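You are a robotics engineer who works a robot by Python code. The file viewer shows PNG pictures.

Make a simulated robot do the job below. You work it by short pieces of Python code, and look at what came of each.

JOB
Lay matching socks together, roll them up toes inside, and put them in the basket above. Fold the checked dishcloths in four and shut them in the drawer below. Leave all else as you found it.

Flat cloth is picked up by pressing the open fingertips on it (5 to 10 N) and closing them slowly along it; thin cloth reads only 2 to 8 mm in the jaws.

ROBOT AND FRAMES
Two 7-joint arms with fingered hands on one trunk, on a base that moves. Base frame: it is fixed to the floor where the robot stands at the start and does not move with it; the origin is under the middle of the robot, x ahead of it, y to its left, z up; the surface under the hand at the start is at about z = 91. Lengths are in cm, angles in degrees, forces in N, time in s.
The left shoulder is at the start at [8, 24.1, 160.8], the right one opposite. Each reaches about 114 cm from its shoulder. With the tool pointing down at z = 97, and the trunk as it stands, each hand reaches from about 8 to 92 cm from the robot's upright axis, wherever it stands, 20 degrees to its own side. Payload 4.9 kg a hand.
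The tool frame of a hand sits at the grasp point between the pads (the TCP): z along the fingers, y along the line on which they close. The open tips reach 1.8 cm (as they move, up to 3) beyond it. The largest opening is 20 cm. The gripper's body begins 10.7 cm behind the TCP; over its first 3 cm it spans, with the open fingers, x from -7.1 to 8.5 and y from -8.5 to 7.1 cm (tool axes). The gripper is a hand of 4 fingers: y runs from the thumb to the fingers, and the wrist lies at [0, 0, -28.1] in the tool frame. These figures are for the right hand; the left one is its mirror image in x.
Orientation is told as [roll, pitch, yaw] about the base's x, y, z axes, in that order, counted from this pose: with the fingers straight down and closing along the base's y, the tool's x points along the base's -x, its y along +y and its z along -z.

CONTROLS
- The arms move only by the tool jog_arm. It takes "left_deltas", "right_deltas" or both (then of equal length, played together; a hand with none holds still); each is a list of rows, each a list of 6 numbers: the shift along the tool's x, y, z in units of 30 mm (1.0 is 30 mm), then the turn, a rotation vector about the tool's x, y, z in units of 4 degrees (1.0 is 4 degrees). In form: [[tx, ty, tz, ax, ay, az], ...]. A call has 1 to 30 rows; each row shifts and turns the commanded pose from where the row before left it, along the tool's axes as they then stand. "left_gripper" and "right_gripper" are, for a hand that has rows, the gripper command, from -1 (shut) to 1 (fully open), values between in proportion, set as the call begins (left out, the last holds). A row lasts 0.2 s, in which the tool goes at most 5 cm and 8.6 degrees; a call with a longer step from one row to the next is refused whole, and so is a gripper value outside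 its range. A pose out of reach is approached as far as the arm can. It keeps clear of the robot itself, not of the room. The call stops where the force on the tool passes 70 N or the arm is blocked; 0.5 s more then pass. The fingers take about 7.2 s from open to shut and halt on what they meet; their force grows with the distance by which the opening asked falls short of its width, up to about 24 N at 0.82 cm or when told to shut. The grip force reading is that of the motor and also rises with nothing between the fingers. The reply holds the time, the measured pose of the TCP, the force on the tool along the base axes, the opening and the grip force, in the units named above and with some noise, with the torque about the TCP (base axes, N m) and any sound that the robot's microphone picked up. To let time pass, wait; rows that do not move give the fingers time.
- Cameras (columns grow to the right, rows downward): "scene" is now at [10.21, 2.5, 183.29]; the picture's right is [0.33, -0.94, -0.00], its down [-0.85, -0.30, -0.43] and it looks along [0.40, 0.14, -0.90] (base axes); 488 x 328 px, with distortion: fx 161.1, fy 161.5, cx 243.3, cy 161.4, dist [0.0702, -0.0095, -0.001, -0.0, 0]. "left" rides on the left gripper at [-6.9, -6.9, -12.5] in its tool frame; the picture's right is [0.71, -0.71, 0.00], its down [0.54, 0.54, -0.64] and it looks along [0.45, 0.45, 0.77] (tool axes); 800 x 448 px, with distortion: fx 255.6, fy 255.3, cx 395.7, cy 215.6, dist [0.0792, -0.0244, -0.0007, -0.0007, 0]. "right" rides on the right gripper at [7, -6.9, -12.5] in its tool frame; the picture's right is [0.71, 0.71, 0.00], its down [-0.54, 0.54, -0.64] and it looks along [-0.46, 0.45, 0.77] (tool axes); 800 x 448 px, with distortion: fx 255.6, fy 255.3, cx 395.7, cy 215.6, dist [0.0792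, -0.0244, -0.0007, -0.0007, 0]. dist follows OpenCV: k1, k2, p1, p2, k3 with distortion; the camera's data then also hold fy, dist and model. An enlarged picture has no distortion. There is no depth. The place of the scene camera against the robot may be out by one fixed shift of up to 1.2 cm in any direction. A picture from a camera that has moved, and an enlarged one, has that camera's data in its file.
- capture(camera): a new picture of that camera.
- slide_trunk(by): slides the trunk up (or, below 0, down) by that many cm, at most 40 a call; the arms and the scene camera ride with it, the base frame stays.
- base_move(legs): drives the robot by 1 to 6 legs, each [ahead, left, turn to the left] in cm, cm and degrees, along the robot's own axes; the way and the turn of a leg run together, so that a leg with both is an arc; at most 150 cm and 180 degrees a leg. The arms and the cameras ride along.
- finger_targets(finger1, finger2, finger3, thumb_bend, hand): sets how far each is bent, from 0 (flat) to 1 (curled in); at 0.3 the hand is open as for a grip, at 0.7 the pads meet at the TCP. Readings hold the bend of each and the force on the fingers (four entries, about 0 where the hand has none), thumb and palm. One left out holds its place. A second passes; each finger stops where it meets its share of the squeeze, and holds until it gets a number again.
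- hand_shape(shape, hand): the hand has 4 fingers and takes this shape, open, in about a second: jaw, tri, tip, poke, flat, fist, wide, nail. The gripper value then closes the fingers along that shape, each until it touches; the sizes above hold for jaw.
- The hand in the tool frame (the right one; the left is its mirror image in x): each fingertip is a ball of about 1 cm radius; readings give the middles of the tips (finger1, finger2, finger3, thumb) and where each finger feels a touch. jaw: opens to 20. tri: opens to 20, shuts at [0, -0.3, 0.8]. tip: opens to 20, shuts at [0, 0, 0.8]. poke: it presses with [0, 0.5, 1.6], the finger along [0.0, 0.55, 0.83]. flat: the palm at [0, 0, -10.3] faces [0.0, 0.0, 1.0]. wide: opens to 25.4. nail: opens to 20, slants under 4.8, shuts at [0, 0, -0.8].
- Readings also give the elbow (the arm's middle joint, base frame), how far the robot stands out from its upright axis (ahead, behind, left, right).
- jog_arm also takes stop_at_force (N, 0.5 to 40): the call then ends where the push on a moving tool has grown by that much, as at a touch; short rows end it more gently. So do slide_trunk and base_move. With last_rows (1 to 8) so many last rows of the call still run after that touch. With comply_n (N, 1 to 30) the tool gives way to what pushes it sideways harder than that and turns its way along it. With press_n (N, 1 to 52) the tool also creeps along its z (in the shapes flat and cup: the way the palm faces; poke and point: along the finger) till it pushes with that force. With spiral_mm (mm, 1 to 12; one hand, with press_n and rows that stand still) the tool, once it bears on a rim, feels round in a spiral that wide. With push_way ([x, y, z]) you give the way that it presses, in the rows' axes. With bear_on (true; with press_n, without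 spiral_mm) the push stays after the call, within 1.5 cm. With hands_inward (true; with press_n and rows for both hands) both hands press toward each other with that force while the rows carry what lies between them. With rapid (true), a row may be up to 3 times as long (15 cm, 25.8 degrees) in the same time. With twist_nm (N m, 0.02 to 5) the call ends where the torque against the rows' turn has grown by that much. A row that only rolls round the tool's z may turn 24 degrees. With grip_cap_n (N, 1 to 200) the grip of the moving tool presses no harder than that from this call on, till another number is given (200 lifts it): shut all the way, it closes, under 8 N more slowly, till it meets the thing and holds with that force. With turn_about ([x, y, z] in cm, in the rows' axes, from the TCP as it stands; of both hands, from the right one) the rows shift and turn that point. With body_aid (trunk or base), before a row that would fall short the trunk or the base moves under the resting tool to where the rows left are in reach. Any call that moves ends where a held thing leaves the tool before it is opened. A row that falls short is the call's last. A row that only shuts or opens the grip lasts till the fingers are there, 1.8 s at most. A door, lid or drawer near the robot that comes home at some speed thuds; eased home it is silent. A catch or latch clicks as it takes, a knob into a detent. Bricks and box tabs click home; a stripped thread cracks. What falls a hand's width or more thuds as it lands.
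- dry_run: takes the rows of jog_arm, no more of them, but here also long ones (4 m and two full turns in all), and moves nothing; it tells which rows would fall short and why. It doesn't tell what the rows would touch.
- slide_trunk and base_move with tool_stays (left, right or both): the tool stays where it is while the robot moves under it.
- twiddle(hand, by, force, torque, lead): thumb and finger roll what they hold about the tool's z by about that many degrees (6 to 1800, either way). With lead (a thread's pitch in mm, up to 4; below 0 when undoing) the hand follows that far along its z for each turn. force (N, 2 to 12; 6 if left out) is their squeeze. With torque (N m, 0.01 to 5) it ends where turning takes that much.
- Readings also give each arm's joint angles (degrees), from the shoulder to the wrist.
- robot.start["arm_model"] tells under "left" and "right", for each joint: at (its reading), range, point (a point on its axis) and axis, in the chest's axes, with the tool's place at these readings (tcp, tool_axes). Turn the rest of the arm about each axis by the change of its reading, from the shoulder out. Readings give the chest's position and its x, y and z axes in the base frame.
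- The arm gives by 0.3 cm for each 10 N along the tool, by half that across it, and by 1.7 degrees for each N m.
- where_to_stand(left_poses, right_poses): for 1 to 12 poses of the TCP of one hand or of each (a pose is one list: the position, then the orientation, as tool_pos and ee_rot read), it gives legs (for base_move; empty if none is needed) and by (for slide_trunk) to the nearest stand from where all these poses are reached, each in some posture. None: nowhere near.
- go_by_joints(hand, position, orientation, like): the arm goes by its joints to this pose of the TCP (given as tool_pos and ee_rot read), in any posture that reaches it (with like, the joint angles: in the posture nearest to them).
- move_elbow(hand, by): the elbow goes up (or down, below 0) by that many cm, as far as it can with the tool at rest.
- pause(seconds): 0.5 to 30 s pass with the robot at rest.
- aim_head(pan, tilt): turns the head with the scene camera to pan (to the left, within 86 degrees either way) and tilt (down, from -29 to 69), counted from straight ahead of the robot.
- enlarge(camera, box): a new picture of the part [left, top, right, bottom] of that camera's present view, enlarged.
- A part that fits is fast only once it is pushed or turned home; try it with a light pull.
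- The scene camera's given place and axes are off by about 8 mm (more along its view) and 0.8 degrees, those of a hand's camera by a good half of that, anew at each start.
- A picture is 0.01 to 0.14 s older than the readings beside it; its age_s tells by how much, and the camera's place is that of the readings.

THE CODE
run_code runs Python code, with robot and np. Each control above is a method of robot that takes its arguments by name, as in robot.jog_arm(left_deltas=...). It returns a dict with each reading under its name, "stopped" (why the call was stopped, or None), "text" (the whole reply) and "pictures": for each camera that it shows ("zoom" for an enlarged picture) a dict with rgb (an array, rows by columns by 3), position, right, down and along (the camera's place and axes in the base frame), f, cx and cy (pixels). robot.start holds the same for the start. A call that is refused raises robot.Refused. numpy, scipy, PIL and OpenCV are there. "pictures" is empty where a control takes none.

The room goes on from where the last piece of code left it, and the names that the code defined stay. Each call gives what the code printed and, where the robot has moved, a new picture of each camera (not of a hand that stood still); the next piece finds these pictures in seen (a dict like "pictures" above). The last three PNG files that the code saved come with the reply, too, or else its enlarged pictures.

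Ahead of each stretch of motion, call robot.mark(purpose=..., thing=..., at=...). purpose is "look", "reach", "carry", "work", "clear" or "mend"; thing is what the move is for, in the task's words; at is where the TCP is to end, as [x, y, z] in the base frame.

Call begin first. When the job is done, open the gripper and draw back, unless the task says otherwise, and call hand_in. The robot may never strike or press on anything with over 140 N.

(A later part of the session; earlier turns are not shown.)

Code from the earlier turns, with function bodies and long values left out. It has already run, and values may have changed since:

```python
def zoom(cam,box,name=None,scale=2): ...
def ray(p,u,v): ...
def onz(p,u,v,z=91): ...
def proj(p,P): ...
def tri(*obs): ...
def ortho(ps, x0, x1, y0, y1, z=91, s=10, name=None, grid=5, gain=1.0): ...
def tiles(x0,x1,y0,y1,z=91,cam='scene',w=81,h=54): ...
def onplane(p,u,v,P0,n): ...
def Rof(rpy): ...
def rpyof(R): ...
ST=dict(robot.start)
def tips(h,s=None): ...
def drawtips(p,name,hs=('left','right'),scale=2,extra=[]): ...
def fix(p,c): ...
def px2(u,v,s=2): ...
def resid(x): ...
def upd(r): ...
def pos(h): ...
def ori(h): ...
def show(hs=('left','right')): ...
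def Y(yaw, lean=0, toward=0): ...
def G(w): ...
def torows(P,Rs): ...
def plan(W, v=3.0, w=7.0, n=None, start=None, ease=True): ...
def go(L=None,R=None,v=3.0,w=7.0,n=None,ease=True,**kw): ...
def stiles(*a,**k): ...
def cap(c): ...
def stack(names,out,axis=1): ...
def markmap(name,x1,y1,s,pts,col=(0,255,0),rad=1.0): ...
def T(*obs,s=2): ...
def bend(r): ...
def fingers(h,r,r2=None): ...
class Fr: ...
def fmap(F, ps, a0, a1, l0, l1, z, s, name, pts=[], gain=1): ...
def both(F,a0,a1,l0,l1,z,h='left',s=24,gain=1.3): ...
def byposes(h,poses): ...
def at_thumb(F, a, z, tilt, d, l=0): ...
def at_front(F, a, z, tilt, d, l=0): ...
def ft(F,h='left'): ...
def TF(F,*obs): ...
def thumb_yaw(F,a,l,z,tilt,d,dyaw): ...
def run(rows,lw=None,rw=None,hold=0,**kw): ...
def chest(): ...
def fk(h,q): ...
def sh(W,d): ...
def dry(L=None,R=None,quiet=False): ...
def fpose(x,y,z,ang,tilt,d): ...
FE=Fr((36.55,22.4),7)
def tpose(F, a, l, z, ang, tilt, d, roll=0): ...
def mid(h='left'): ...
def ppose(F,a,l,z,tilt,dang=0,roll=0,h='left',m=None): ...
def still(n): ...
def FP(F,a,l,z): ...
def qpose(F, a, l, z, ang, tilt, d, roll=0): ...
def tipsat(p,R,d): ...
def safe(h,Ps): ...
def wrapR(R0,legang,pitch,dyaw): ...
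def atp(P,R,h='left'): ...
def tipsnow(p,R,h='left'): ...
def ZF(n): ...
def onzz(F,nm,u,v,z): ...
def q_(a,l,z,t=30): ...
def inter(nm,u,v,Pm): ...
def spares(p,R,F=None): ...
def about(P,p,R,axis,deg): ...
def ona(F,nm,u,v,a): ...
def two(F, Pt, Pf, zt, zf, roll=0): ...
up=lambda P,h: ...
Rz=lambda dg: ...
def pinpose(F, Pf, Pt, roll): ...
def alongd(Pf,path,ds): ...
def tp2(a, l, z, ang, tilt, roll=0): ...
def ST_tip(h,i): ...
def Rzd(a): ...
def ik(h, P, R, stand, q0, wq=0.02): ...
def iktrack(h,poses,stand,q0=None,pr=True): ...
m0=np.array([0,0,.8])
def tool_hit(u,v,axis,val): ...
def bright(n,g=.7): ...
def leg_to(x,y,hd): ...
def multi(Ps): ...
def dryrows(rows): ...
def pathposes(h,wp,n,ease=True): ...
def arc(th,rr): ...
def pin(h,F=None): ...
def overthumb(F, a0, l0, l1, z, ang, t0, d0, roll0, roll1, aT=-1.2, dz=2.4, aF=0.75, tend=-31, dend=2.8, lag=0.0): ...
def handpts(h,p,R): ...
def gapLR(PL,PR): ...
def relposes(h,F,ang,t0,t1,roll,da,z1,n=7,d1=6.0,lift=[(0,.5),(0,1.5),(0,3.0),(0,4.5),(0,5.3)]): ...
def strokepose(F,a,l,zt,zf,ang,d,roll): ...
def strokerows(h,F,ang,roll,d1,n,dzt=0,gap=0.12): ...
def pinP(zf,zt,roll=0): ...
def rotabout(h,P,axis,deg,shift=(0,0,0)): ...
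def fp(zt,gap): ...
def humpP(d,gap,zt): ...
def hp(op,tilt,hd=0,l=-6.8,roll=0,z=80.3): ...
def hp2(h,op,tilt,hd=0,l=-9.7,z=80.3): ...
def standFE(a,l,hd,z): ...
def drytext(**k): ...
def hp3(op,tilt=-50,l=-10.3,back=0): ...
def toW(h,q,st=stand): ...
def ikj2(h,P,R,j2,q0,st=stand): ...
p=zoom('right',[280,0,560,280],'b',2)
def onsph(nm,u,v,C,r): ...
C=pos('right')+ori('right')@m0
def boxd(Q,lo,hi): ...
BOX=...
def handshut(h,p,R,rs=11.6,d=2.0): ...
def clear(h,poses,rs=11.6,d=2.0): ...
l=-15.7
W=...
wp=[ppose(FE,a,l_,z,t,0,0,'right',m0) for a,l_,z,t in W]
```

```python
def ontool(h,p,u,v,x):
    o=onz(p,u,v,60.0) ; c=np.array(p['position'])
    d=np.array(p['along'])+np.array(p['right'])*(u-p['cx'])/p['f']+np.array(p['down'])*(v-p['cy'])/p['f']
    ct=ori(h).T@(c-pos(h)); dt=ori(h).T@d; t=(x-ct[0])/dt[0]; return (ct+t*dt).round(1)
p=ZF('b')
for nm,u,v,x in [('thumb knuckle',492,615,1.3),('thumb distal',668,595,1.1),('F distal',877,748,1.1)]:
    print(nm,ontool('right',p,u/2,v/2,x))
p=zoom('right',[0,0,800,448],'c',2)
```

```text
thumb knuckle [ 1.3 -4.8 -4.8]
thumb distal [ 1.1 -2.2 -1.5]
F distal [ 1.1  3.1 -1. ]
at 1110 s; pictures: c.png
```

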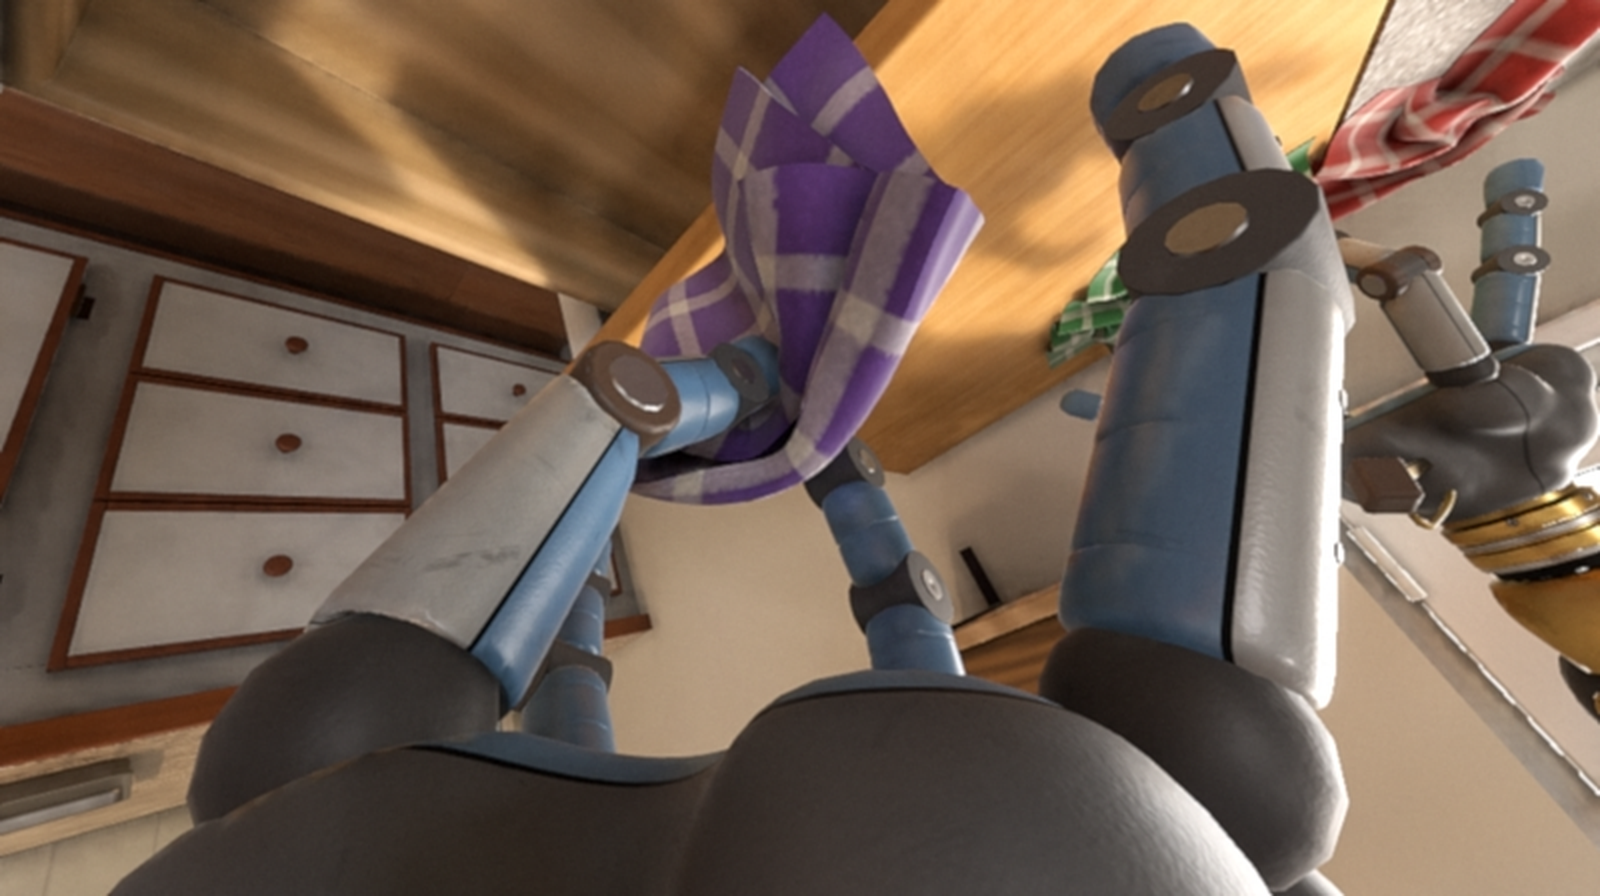

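```python
l=-15.6
W=[(-6.6,-16.4,101.5,-30),(-5.6,-16,96,-31),(-3.6,l,90.5,-33),(-3.9,l,88.2,-33),(-7.5,l,86.3,-30),(-9.6,l,84.6,-26)]
wp=[ppose(FE,a,l_,z,t,0,0,'right',m0) for a,l_,z,t in W]
robot.mark(purpose='carry',thing='folded purple dishcloth into the drawer',at=[float(x) for x in ppose(FE,-12.5,l,79.5,-10,0,0,'right',m0)[0]])
r=go(R=wp,v=1.3,w=4)
show(['right']); print(pin('right'))
zoom('scene',[195,135,315,225],'a',2); bright('a',.8)
zoom('right',[240,0,600,300],'b',2); bright('b',.8)
```

```text
t 1115.3 stopped None
  right p [28.64, 5.73, 85.31] rpy [26.0, 0.0, -83.1] F [2.0, -0.5, 0.8] w 0.02 g 22.0 ff [0.0, 0.1, 0.0, 0.1, 0.0, 0.0]
     j [1.5, -20.3, -41.4, 115.8, -28.5, -78.4, 35.4] elb [-14.0, -24.4, 107.5] tips [[11.53, 0.0, 0.53], [0.04, 1.27, 0.84], [-11.6, 0.0, 0.65], [-0.06, -0.66, 0.88]]
[ -9.23 -15.59  84.67]
at 1116 s; pictures: scene, right, a.png, b.png
```

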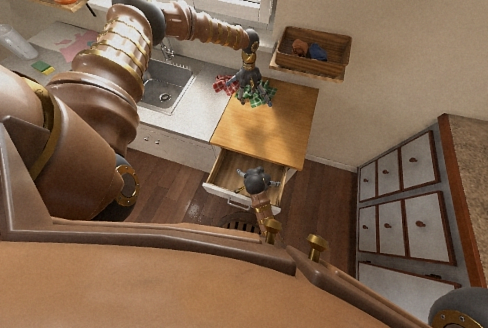

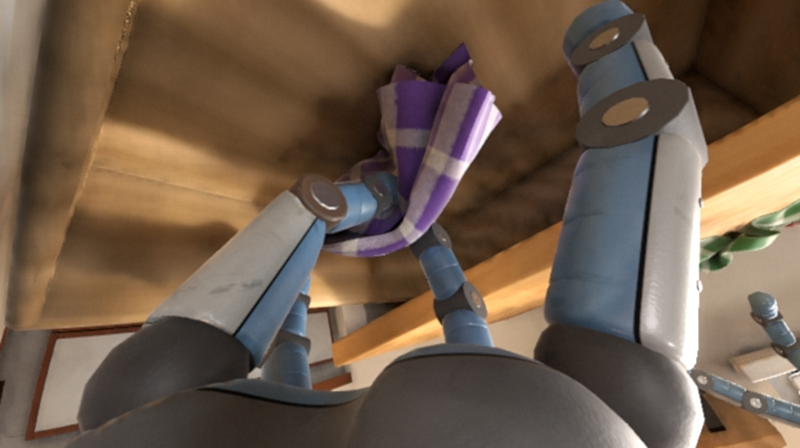

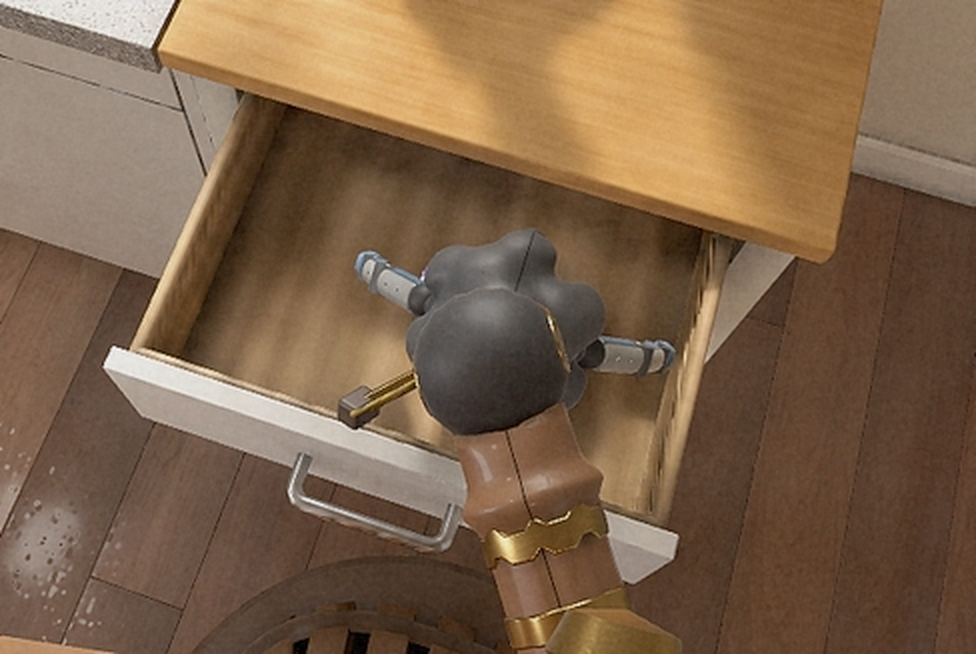

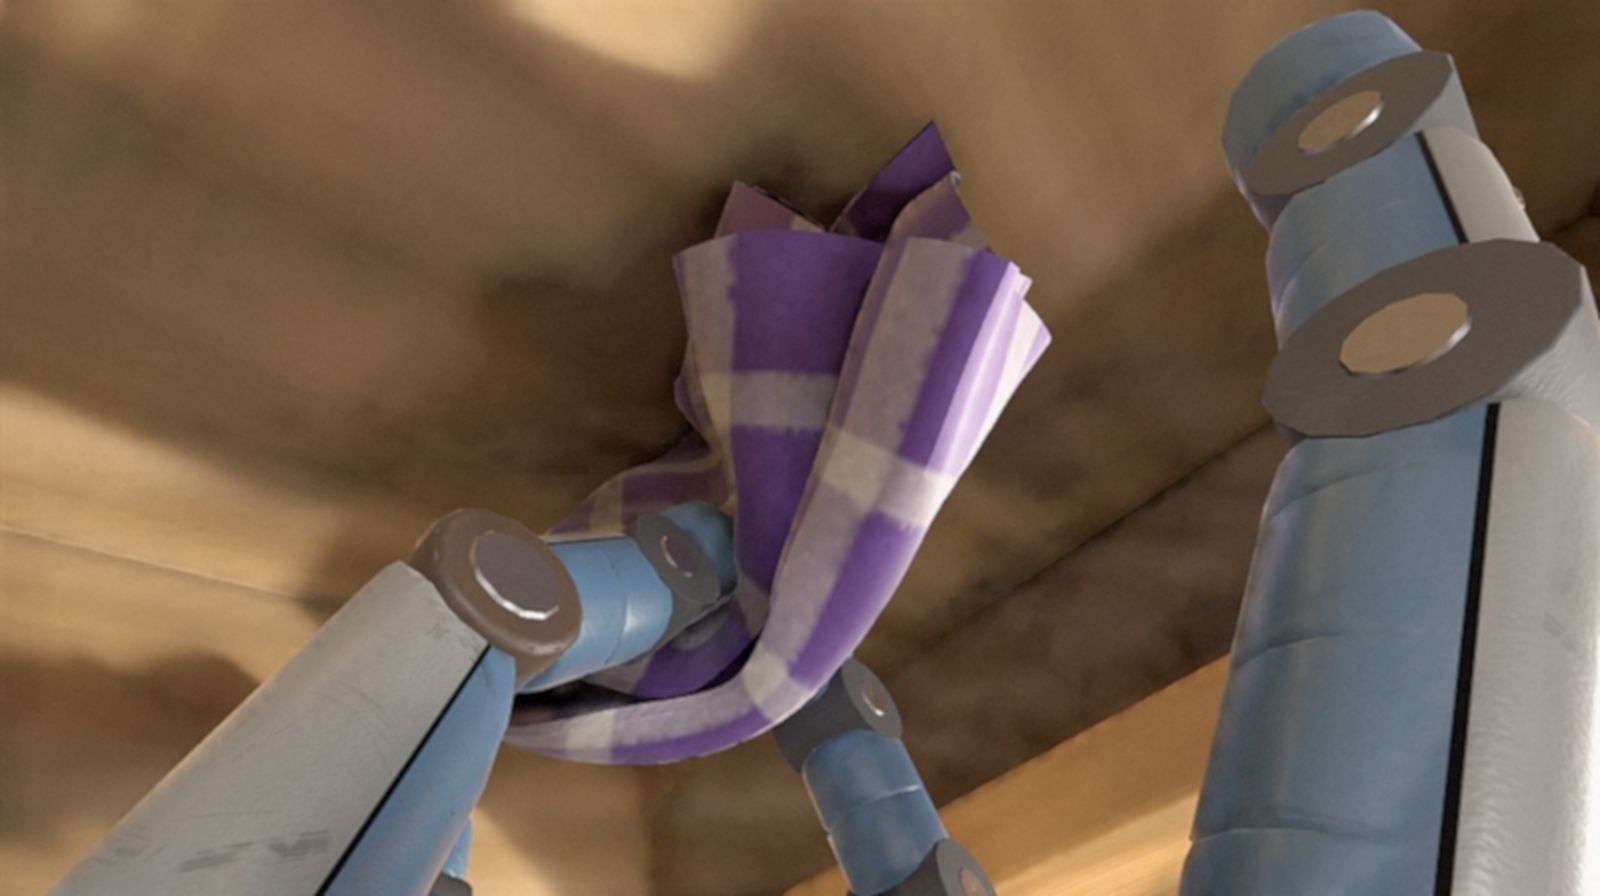

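```python
for nm,u,v in [('c1',933,122),('c2',955,178),('c3',738,182),('mid',700,440),('r',560,530)]:
    print(nm,onzz(FE,'b',u,v,75.3))
W=[(-12.2,l,83.2,-20),(-13.4,l,81.0,-11)]
wp=[ppose(FE,a,l_,z,t,0,0,'right',m0) for a,l_,z,t in W]
clear('right',wp)
if dry(R=wp):
    r=go(R=wp,v=1.0,w=3)
    show(['right']); print(pin('right'))
    zoom('scene',[195,135,315,225],'a',2); bright('a',.8)
    zoom('right',[240,0,600,300],'b',2); bright('b',.8)
```

```text
c1 [-6.53 -7.   75.3 ]
c2 [-4.71 -7.28 75.3 ]
c3 [ -9.47 -11.16  75.3 ]
mid [ -4.2  -17.56  75.3 ]
r [ -5.67 -23.22  75.3 ]
[-12.2 -15.6  83.2] {'panel': 0.3, 'table': 7.1, 'rwall': 0.9, 'lwall': 12.4, 'floor': 6.8}
[-13.4 -15.6  81. ] {'panel': -0.1, 'table': 7.2, 'rwall': 0.9, 'lwall': 12.4, 'floor': 4.8}
every row is in reach
t 1117.5 stopped None
  right p [25.04, 5.3, 81.84] rpy [11.4, -0.1, -83.1] F [1.9, -0.9, 2.3] w 0.04 g 22.5 ff [0.1, 0.1, 0.0, 0.1, 0.1, 0.1]
     j [5.1, -17.0, -43.1, 112.0, -18.2, -89.7, 33.9] elb [-11.4, -23.4, 106.8] tips [[11.53, 0.0, 0.53], [-0.03, 1.19, 0.85], [-11.6, 0.0, 0.65], [0.03, -0.81, 0.79]]
[-13.16 -15.57  81.07]
at 1118 s; pictures: scene, right, a.png, b.png
```

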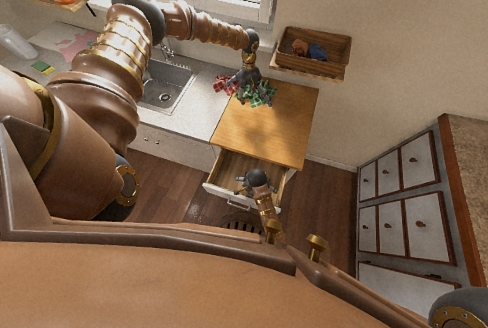

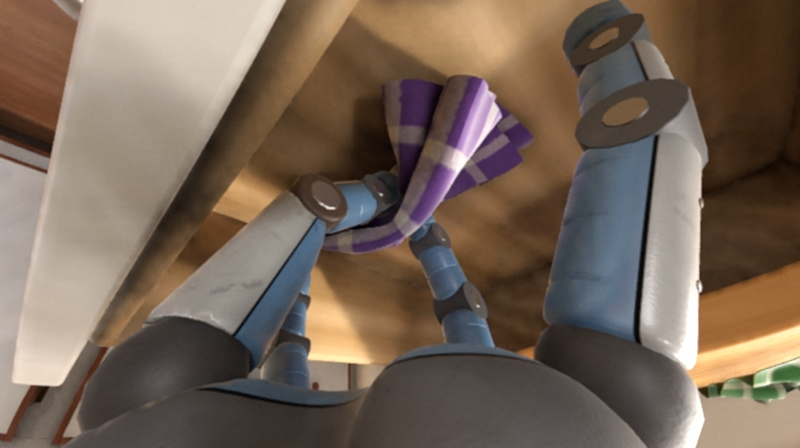

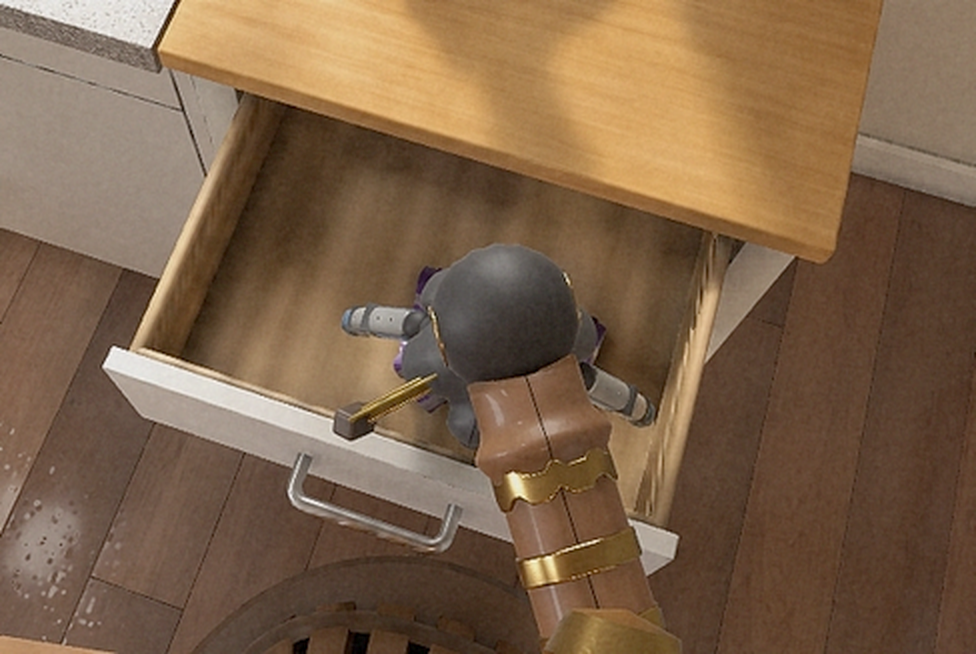

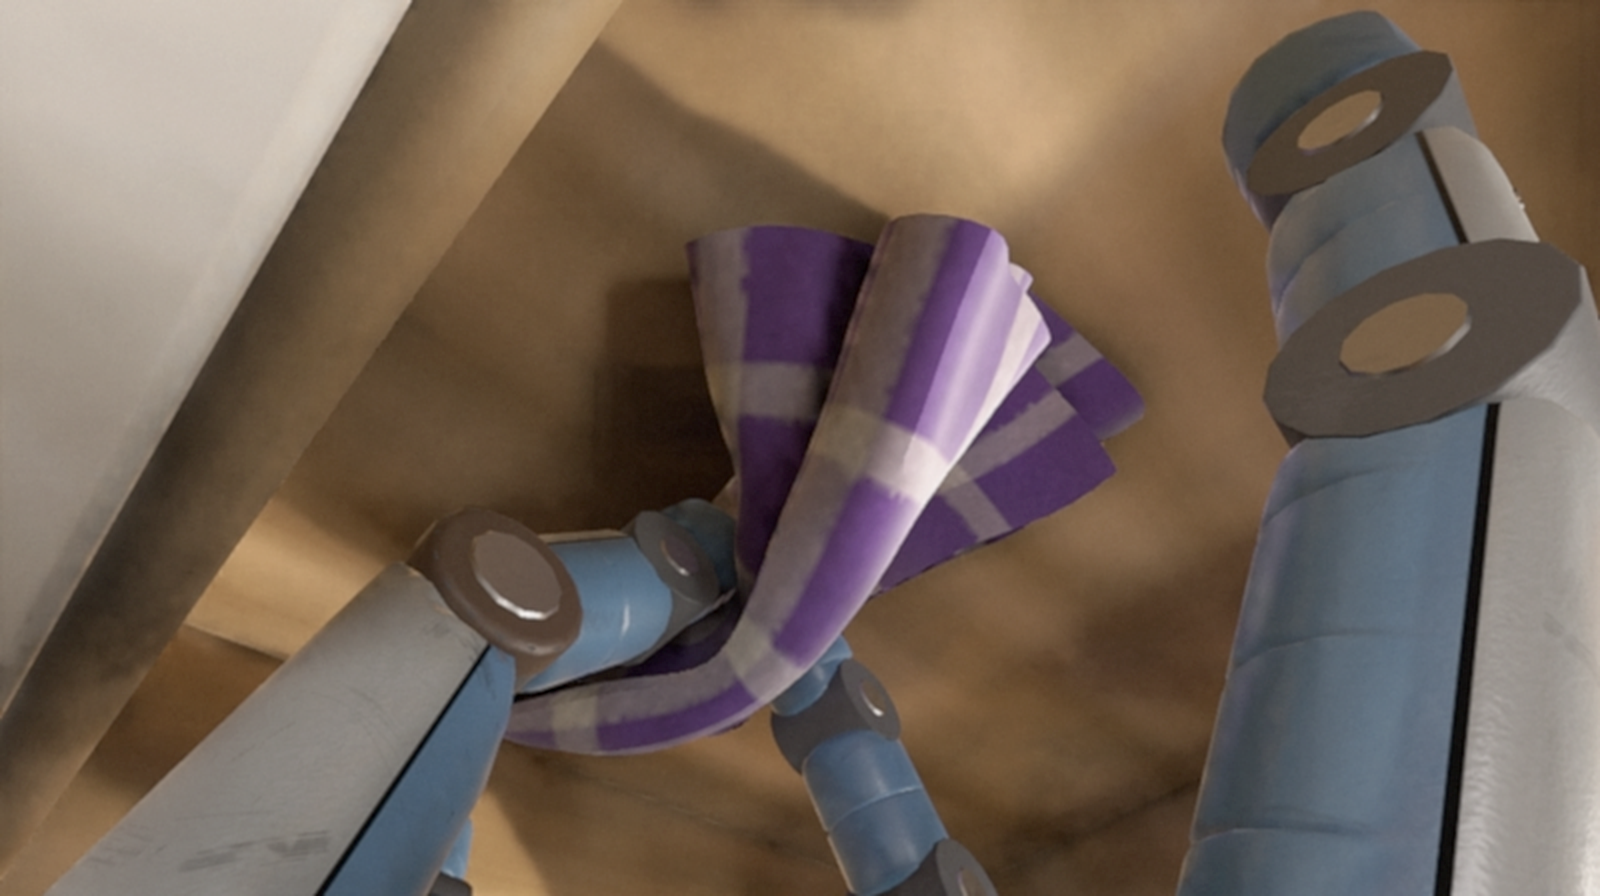

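```python
wp=[ppose(FE,-13.7,l,78.9,-5,0,0,'right',m0)]
clear('right',wp)
if dry(R=wp):
    r=go(R=wp,v=0.9,w=3)
    print(pin('right'),ST['right_wrist_force'])
    robot.mark(purpose='clear',thing='folded purple dishcloth in the drawer',at=[float(x) for x in ppose(FE,-13,l,90,-10,0,0,'right',m0)[0]])
    r=upd(robot.finger_targets(finger2=.6,thumb_bend=.645,hand='right'))
    show(['right'])
    zoom('scene',[195,135,315,225],'a',2); bright('a',.8)
    zoom('right',[240,0,600,300],'b',2); bright('b',.8)
```

```text
[-13.7 -15.6  78.9] {'panel': 0.3, 'table': 7.3, 'rwall': 0.9, 'lwall': 12.4, 'floor': 2.8}
every row is in reach
[-13.54 -15.54  78.83] [1.0, -1.1, 1.1]
t 1120.6 stopped None
  right p [24.77, 5.29, 79.62] rpy [4.9, 0.3, -82.9] F [1.5, -1.1, 1.1] w 10.3 g 0.2 ff [0.0, 0.0, 0.0, 0.1, 0.5, 0.0]
     j [7.1, -13.6, -43.8, 107.6, -12.1, -93.1, 33.7] elb [-8.8, -23.1, 106.3] tips [[11.53, 0.0, 0.53], [-0.01, 2.71, 0.72], [-11.6, 0.0, 0.65], [0.05, -2.44, 0.77]]
at 1121 s; pictures: scene, right, a.png, b.png
```

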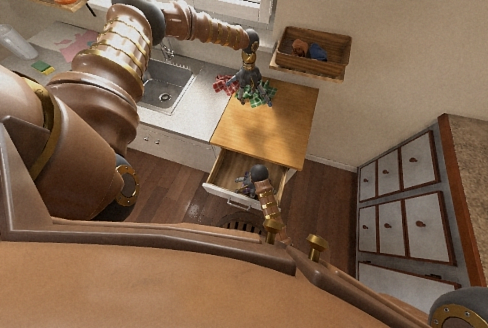

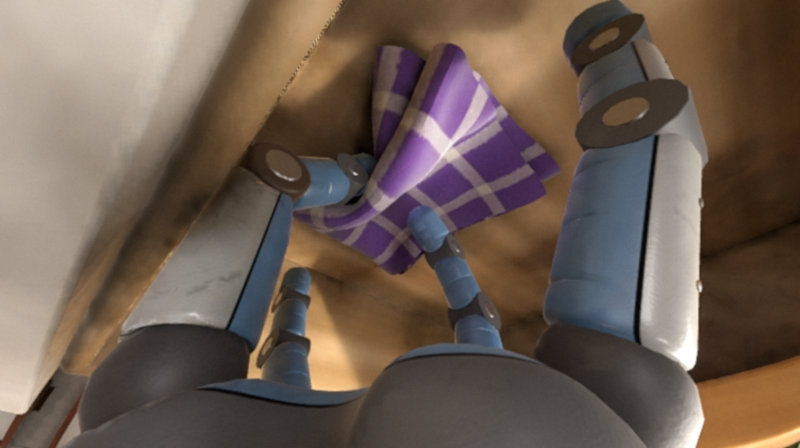

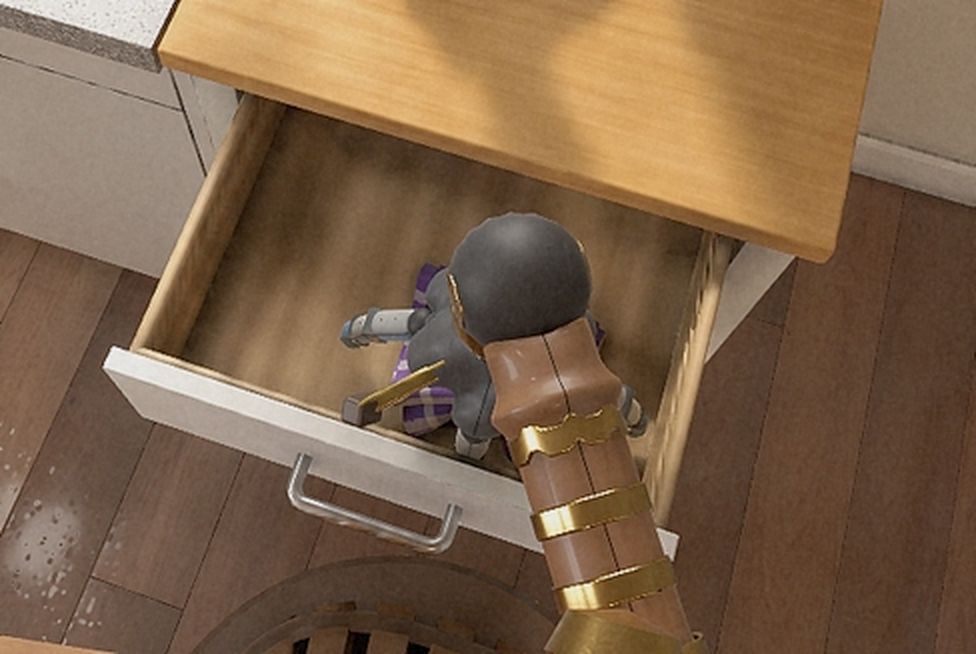

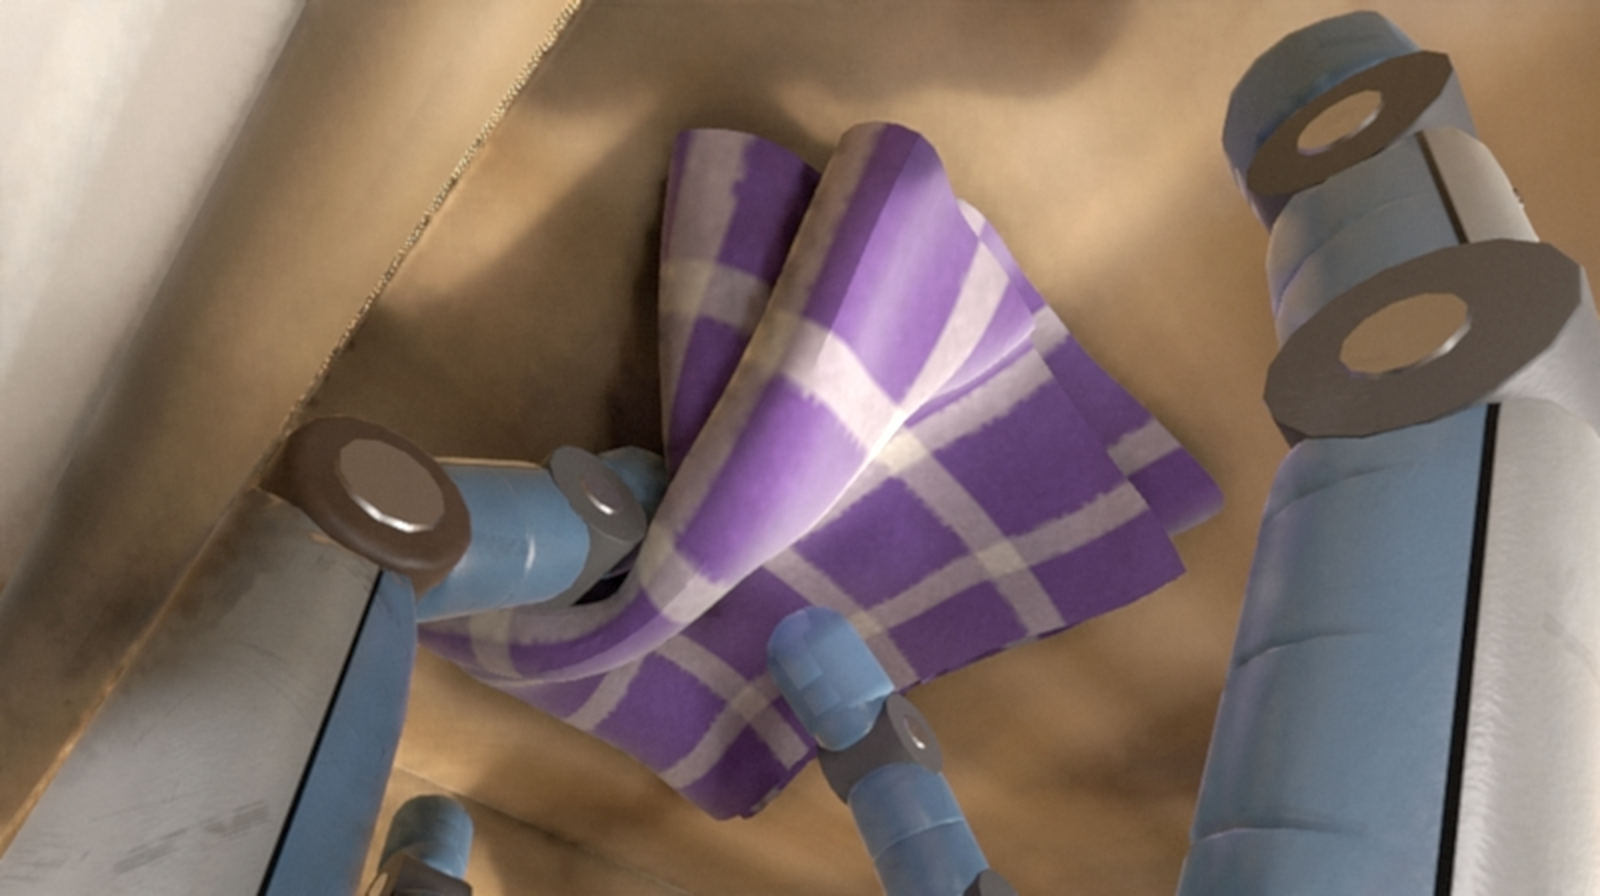

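```python
Kn=pos('right')+ori('right')@np.array([0,-6.2,-5.0])
print(FE.of(Kn))
P1=rotabout('right',Kn,FE.v,13,(0,0,1.2))
print('tilt dir check thumb',FE.of(P1[0]+P1[1]@np.array([0,-2.44,.8])),'F',FE.of(P1[0]+P1[1]@np.array([0,2.7,.8])))
P2=rotabout('right',Kn,FE.v,16,(0,0,4.5))
P3=ppose(FE,-14.2,-15.6,90,0,0,0,'right',m0)
clear('right',[P1,P2,P3],d=5)
dry(R=[P1,P2,P3])
```

```text
[-20.38 -15.58  84.07]
tilt dir check thumb [-17.48 -15.55  79.  ] F [-12.39 -15.54  78.28]
[-15.1 -15.5  78.7] {'panel': -0.6, 'table': 6.2, 'rwall': 1.0, 'lwall': 12.3, 'floor': 2.3}
[-15.4 -15.5  81.7] {'panel': -0.6, 'table': 6.5, 'rwall': 1.0, 'lwall': 12.3, 'floor': 5.2}
[-14.2 -15.6  90. ] {'panel': 3.9, 'table': 7.2, 'rwall': 3.5, 'lwall': 13.0, 'floor': 13.9}
every row is in reach
at 1121 s; pictures: scene
```

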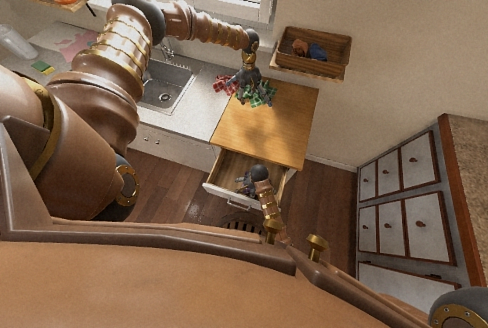

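```python
P1=rotabout('right',Kn,FE.v,14,FE.u*0.3+[0,0,1.3]); P2=rotabout('right',Kn,FE.v,18,FE.u*0.3+[0,0,4.5])
P3=ppose(FE,-14.5,-15.6,92,0,0,0,'right',m0)
r=go(R=[P1,P2,P3],v=1.2,w=3.5)
show(['right'])
zoom('scene',[195,135,315,225],'a',2); bright('a',.8)
zoom('right',[200,0,620,320],'b',2); bright('b',.8)
```

```text
NOTE: [('right hand out of reach, approached as far as the arm can', "row 18 (row 18: the arm would meet the robot's body; short by 0.4 cm and 1.0 degrees)")]
STOPPED: None
t 1124.6 stopped None
  right p [23.98, 5.16, 91.93] rpy [-1.3, 0.2, -83.2] F [0.5, -0.9, -0.5] w 10.3 g 0.1 ff [0.0, 0.0, 0.1, 0.1, 0.0, 0.0]
     j [36.5, -15.0, -70.3, 120.0, -14.6, -114.9, 26.7] elb [-8.1, -17.5, 107.0] tips [[11.53, 0.0, 0.53], [0.02, 3.33, 0.78], [-11.6, 0.0, 0.65], [0.05, -2.44, 0.77]]
at 1125 s; pictures: scene, right, a.png, b.png
```

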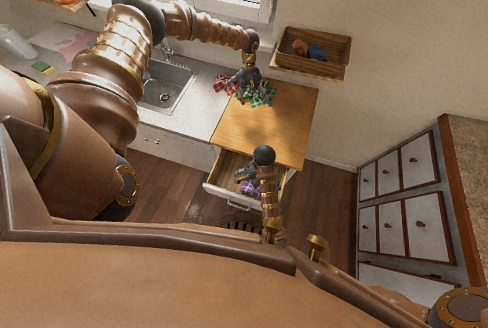

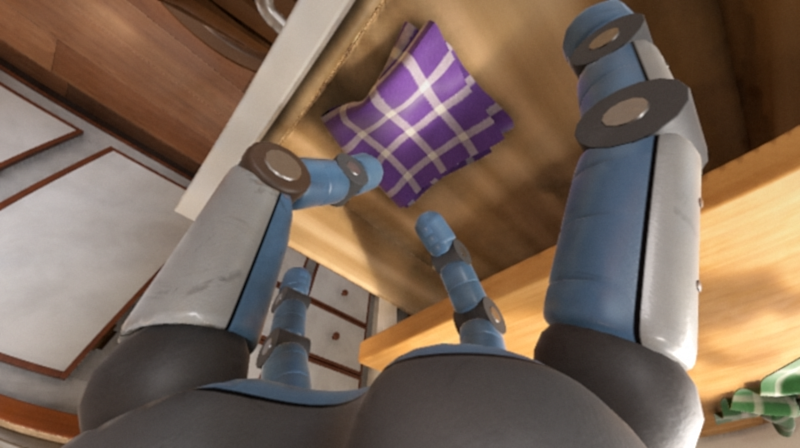

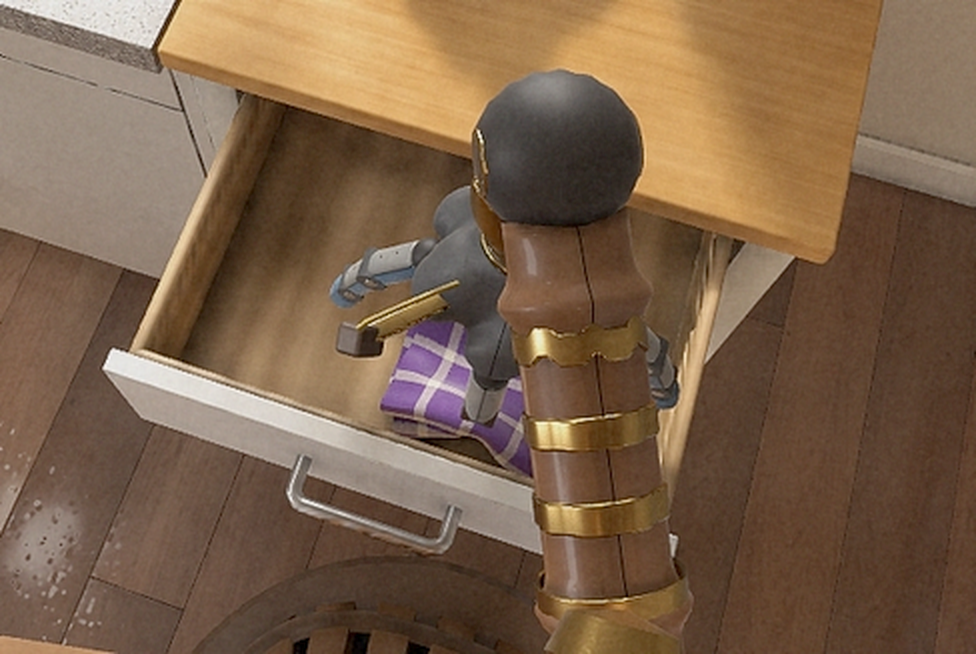

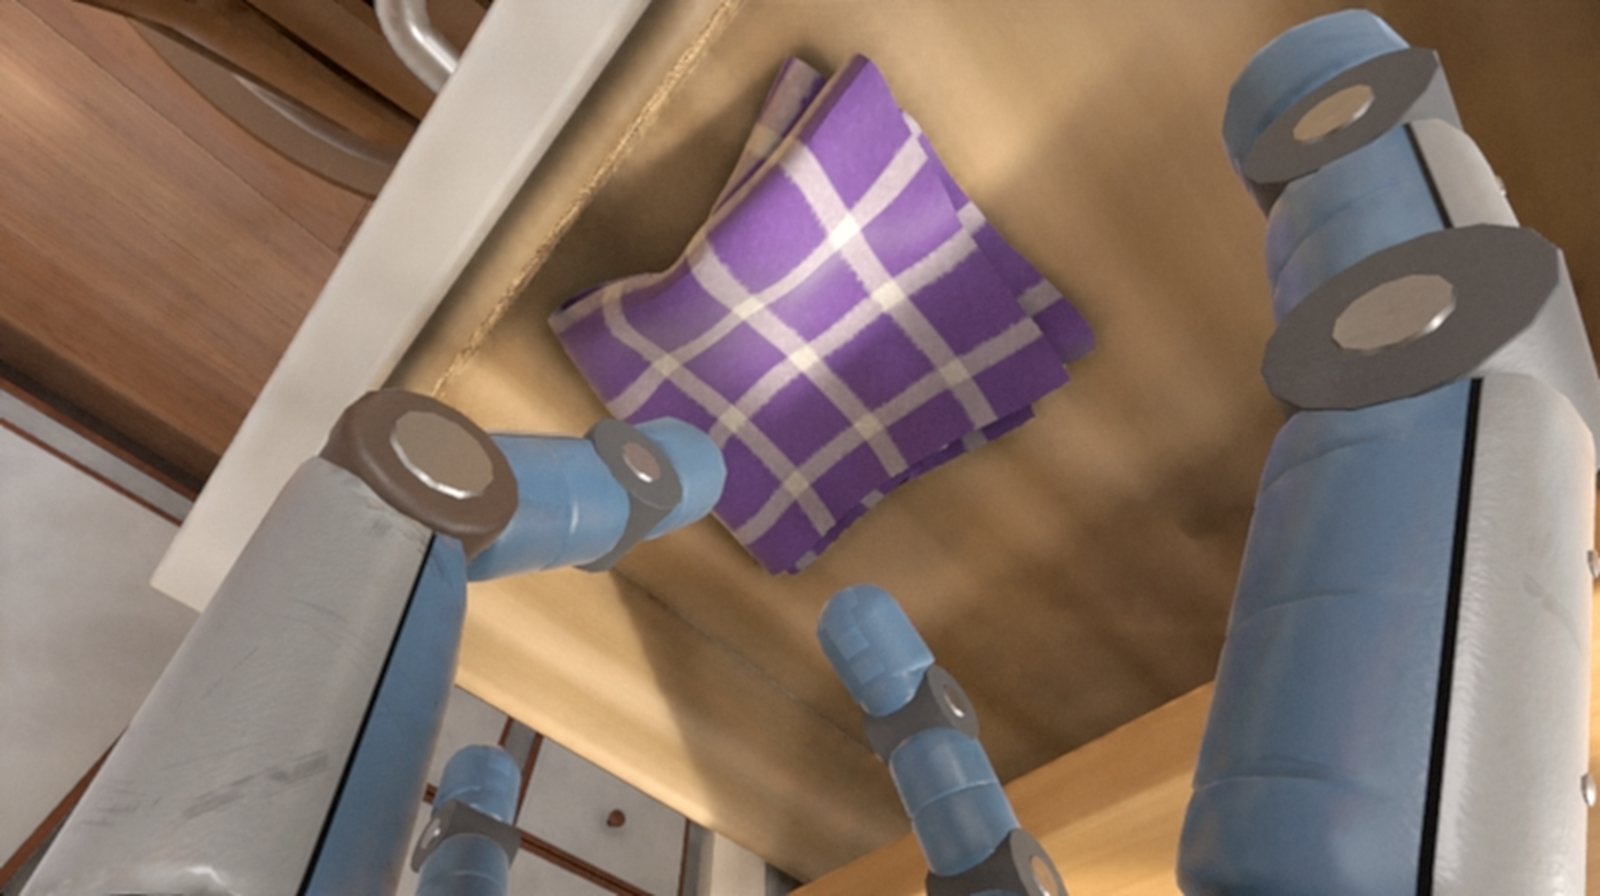

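```python
zoom('scene',[232,172,272,204],'a',2); bright('a',.8)
zoom('right',[300,10,540,220],'c',2); bright('c',.8)
fmap(FE,cap('right'),-24,0,-28,-3,75.6,30,'o',[],1.3)
```

```text
at 1125 s; pictures: a.png, c.png, o.png
```

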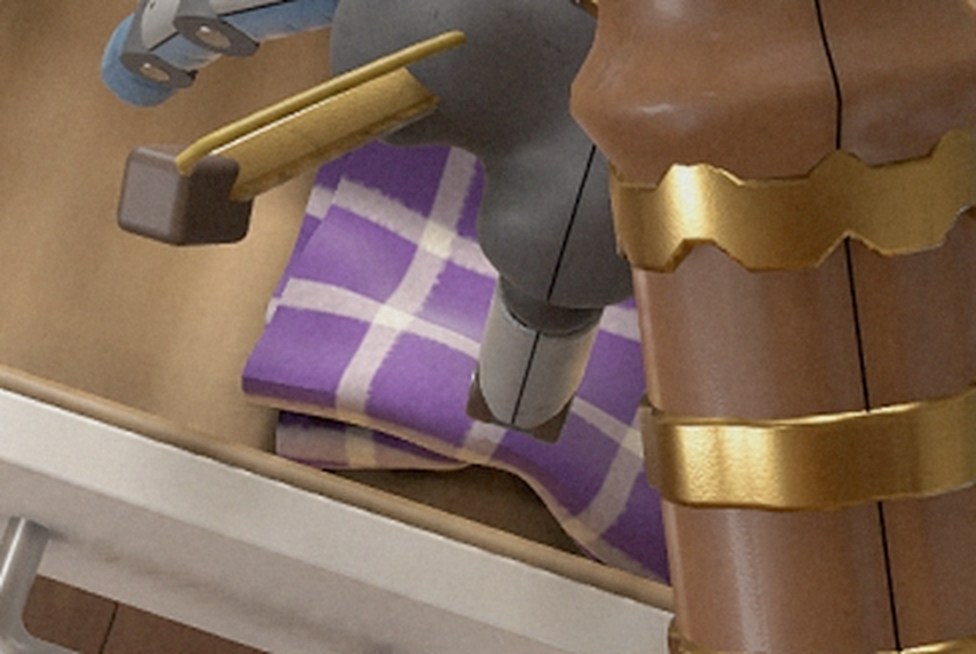

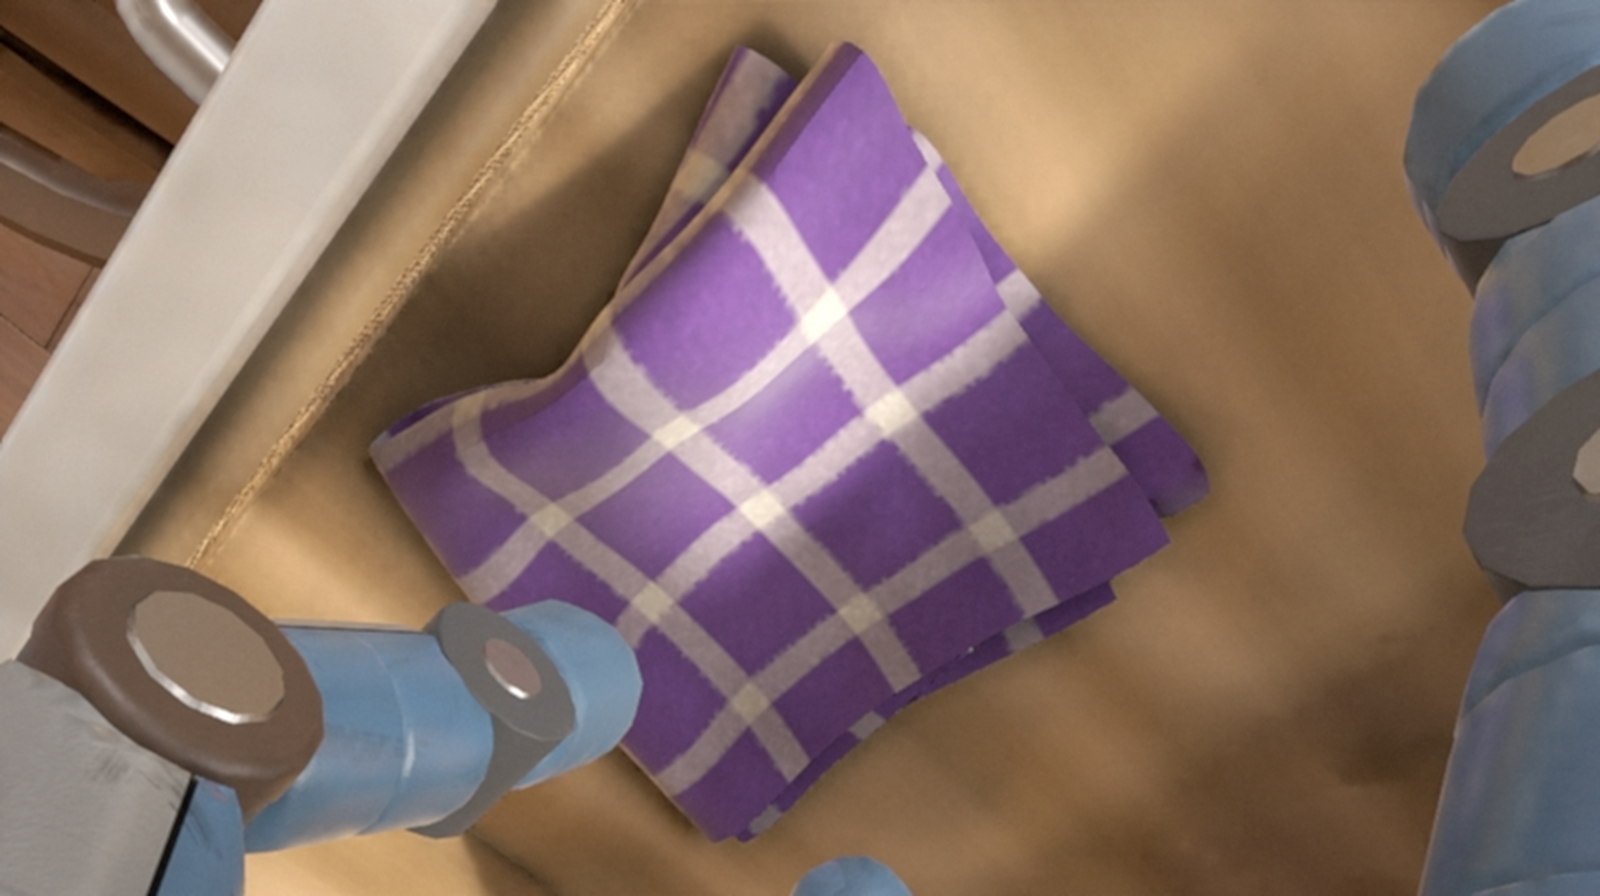

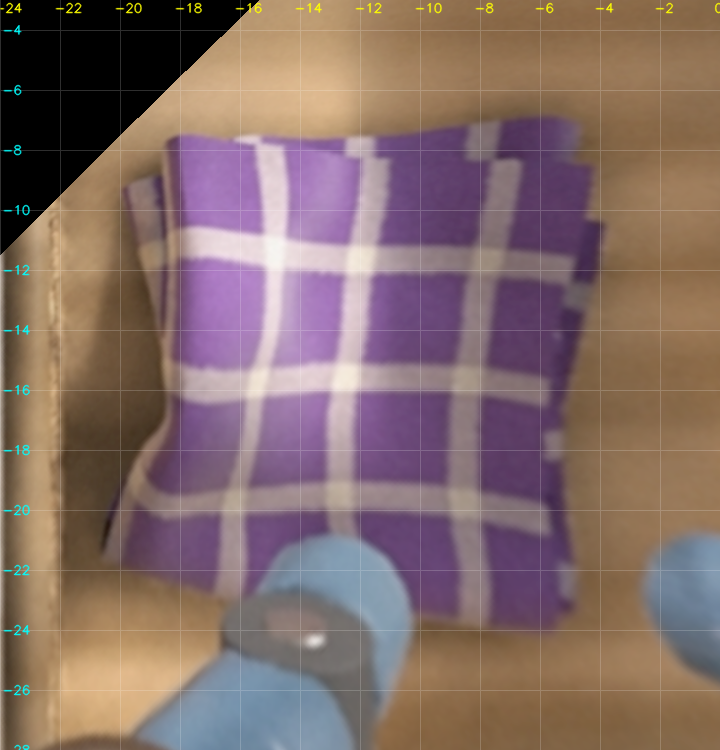

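```python
for nm,a_,c_ in [('cross1',(388,315),(820,315)),('cross2',(437,243),(892,412)),('corner top',(246,385),(850,45)),('corner bot',(278,455),(740,48)),('stripe2 edge',(478,458),(597,340)),('stripe1 edge',(348,412),(740,195)),('stripe3 edge',(585,530),(470,410))]:
    print(nm,TF(FE,('a',*a_),('c',*c_)))
```

```text
cross1 (array([-15.48, -11.16,  78.49]), [0.02, 0.02])
cross2 (array([-12.01, -11.67,  75.48]), [0.13, 0.13])
corner top (array([-18.35,  -7.73,  76.8 ]), [0.07, 0.07])
corner bot (array([-19.85,  -9.27,  76.28]), [0.01, 0.01])
stripe2 edge (array([-18.54, -14.85,  78.45]), [0.08, 0.08])
stripe1 edge (array([-18.16, -10.91,  77.15]), [0.08, 0.08])
stripe3 edge (array([-19.45, -18.26,  77.74]), [0.01, 0.01])
at 1125 s; pictures: none, as the robot has not moved
```

```python
def tp(h,a,l,z,tilt,dang=0,i=3,F=None,roll=0):
    return ppose(F or FE,a,l,z,tilt,dang,roll,h,np.array(ST[h+'_fingertips'][i]))
wp=[tp('right',-16.2,-15.3,84,0),tp('right',-16.3,-15.2,80,1)]
wp2=[tp('right',-16.3,-15.2,76.6,1.5)]
clear('right',wp+wp2,d=5)
if dry(R=wp+wp2):
    robot.mark(purpose='work',thing='pat the folded purple dishcloth flat',at=[float(x) for x in wp2[0][0]])
    r=go(R=wp,v=1.8,w=3)
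    if not r['bad']:
        r=go(R=wp2,v=0.6,w=3,ease=False,stop_at_force=6)
    show(['right']); ft(FE,'right')
    zoom('right',[240,0,600,300],'b',2); bright('b',.8)
```

```text
[-13.8 -15.3  84. ] {'panel': 0.3, 'table': 5.7, 'rwall': 1.2, 'lwall': 12.1, 'floor': 7.9}
[-13.9 -15.2  79.9] {'panel': -0.1, 'table': 6.1, 'rwall': 1.3, 'lwall': 12.0, 'floor': 3.8}
[-13.9 -15.2  76.5] {'panel': -0.1, 'table': 6.5, 'rwall': 1.3, 'lwall': 12.0, 'floor': 0.4}
every row is in reach
STOPPED: stopped in row 6 (right hand): the force on the tool changed by as much as was asked; the commanded pose now lies on the row's line, as far along as the tool got
t 1128.6 stopped stopped in row 6 (right hand): the force on the tool changed by as much as was asked; the commanded pose now lies on the row's line, as far along as the tool got
  right p [24.76, 5.58, 78.02] rpy [-1.1, -0.3, -83.1] F [-0.3, -0.1, 3.7] w 10.3 g 0.0 ff [0.0, 0.0, 0.0, 0.1, 0.0, 0.0]
     j [27.2, -13.9, -58.8, 102.6, -11.7, -96.0, 29.4] elb [-8.0, -19.6, 106.6] tips [[11.53, 0.0, 0.53], [0.02, 3.33, 0.78], [-11.6, 0.0, 0.65], [0.05, -2.44, 0.77]]
front,rear: [array([-10.44, -15.25,  77.18]), array([-16.21, -15.21,  77.3 ])]
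at 1129 s; pictures: scene, right, b.png
```

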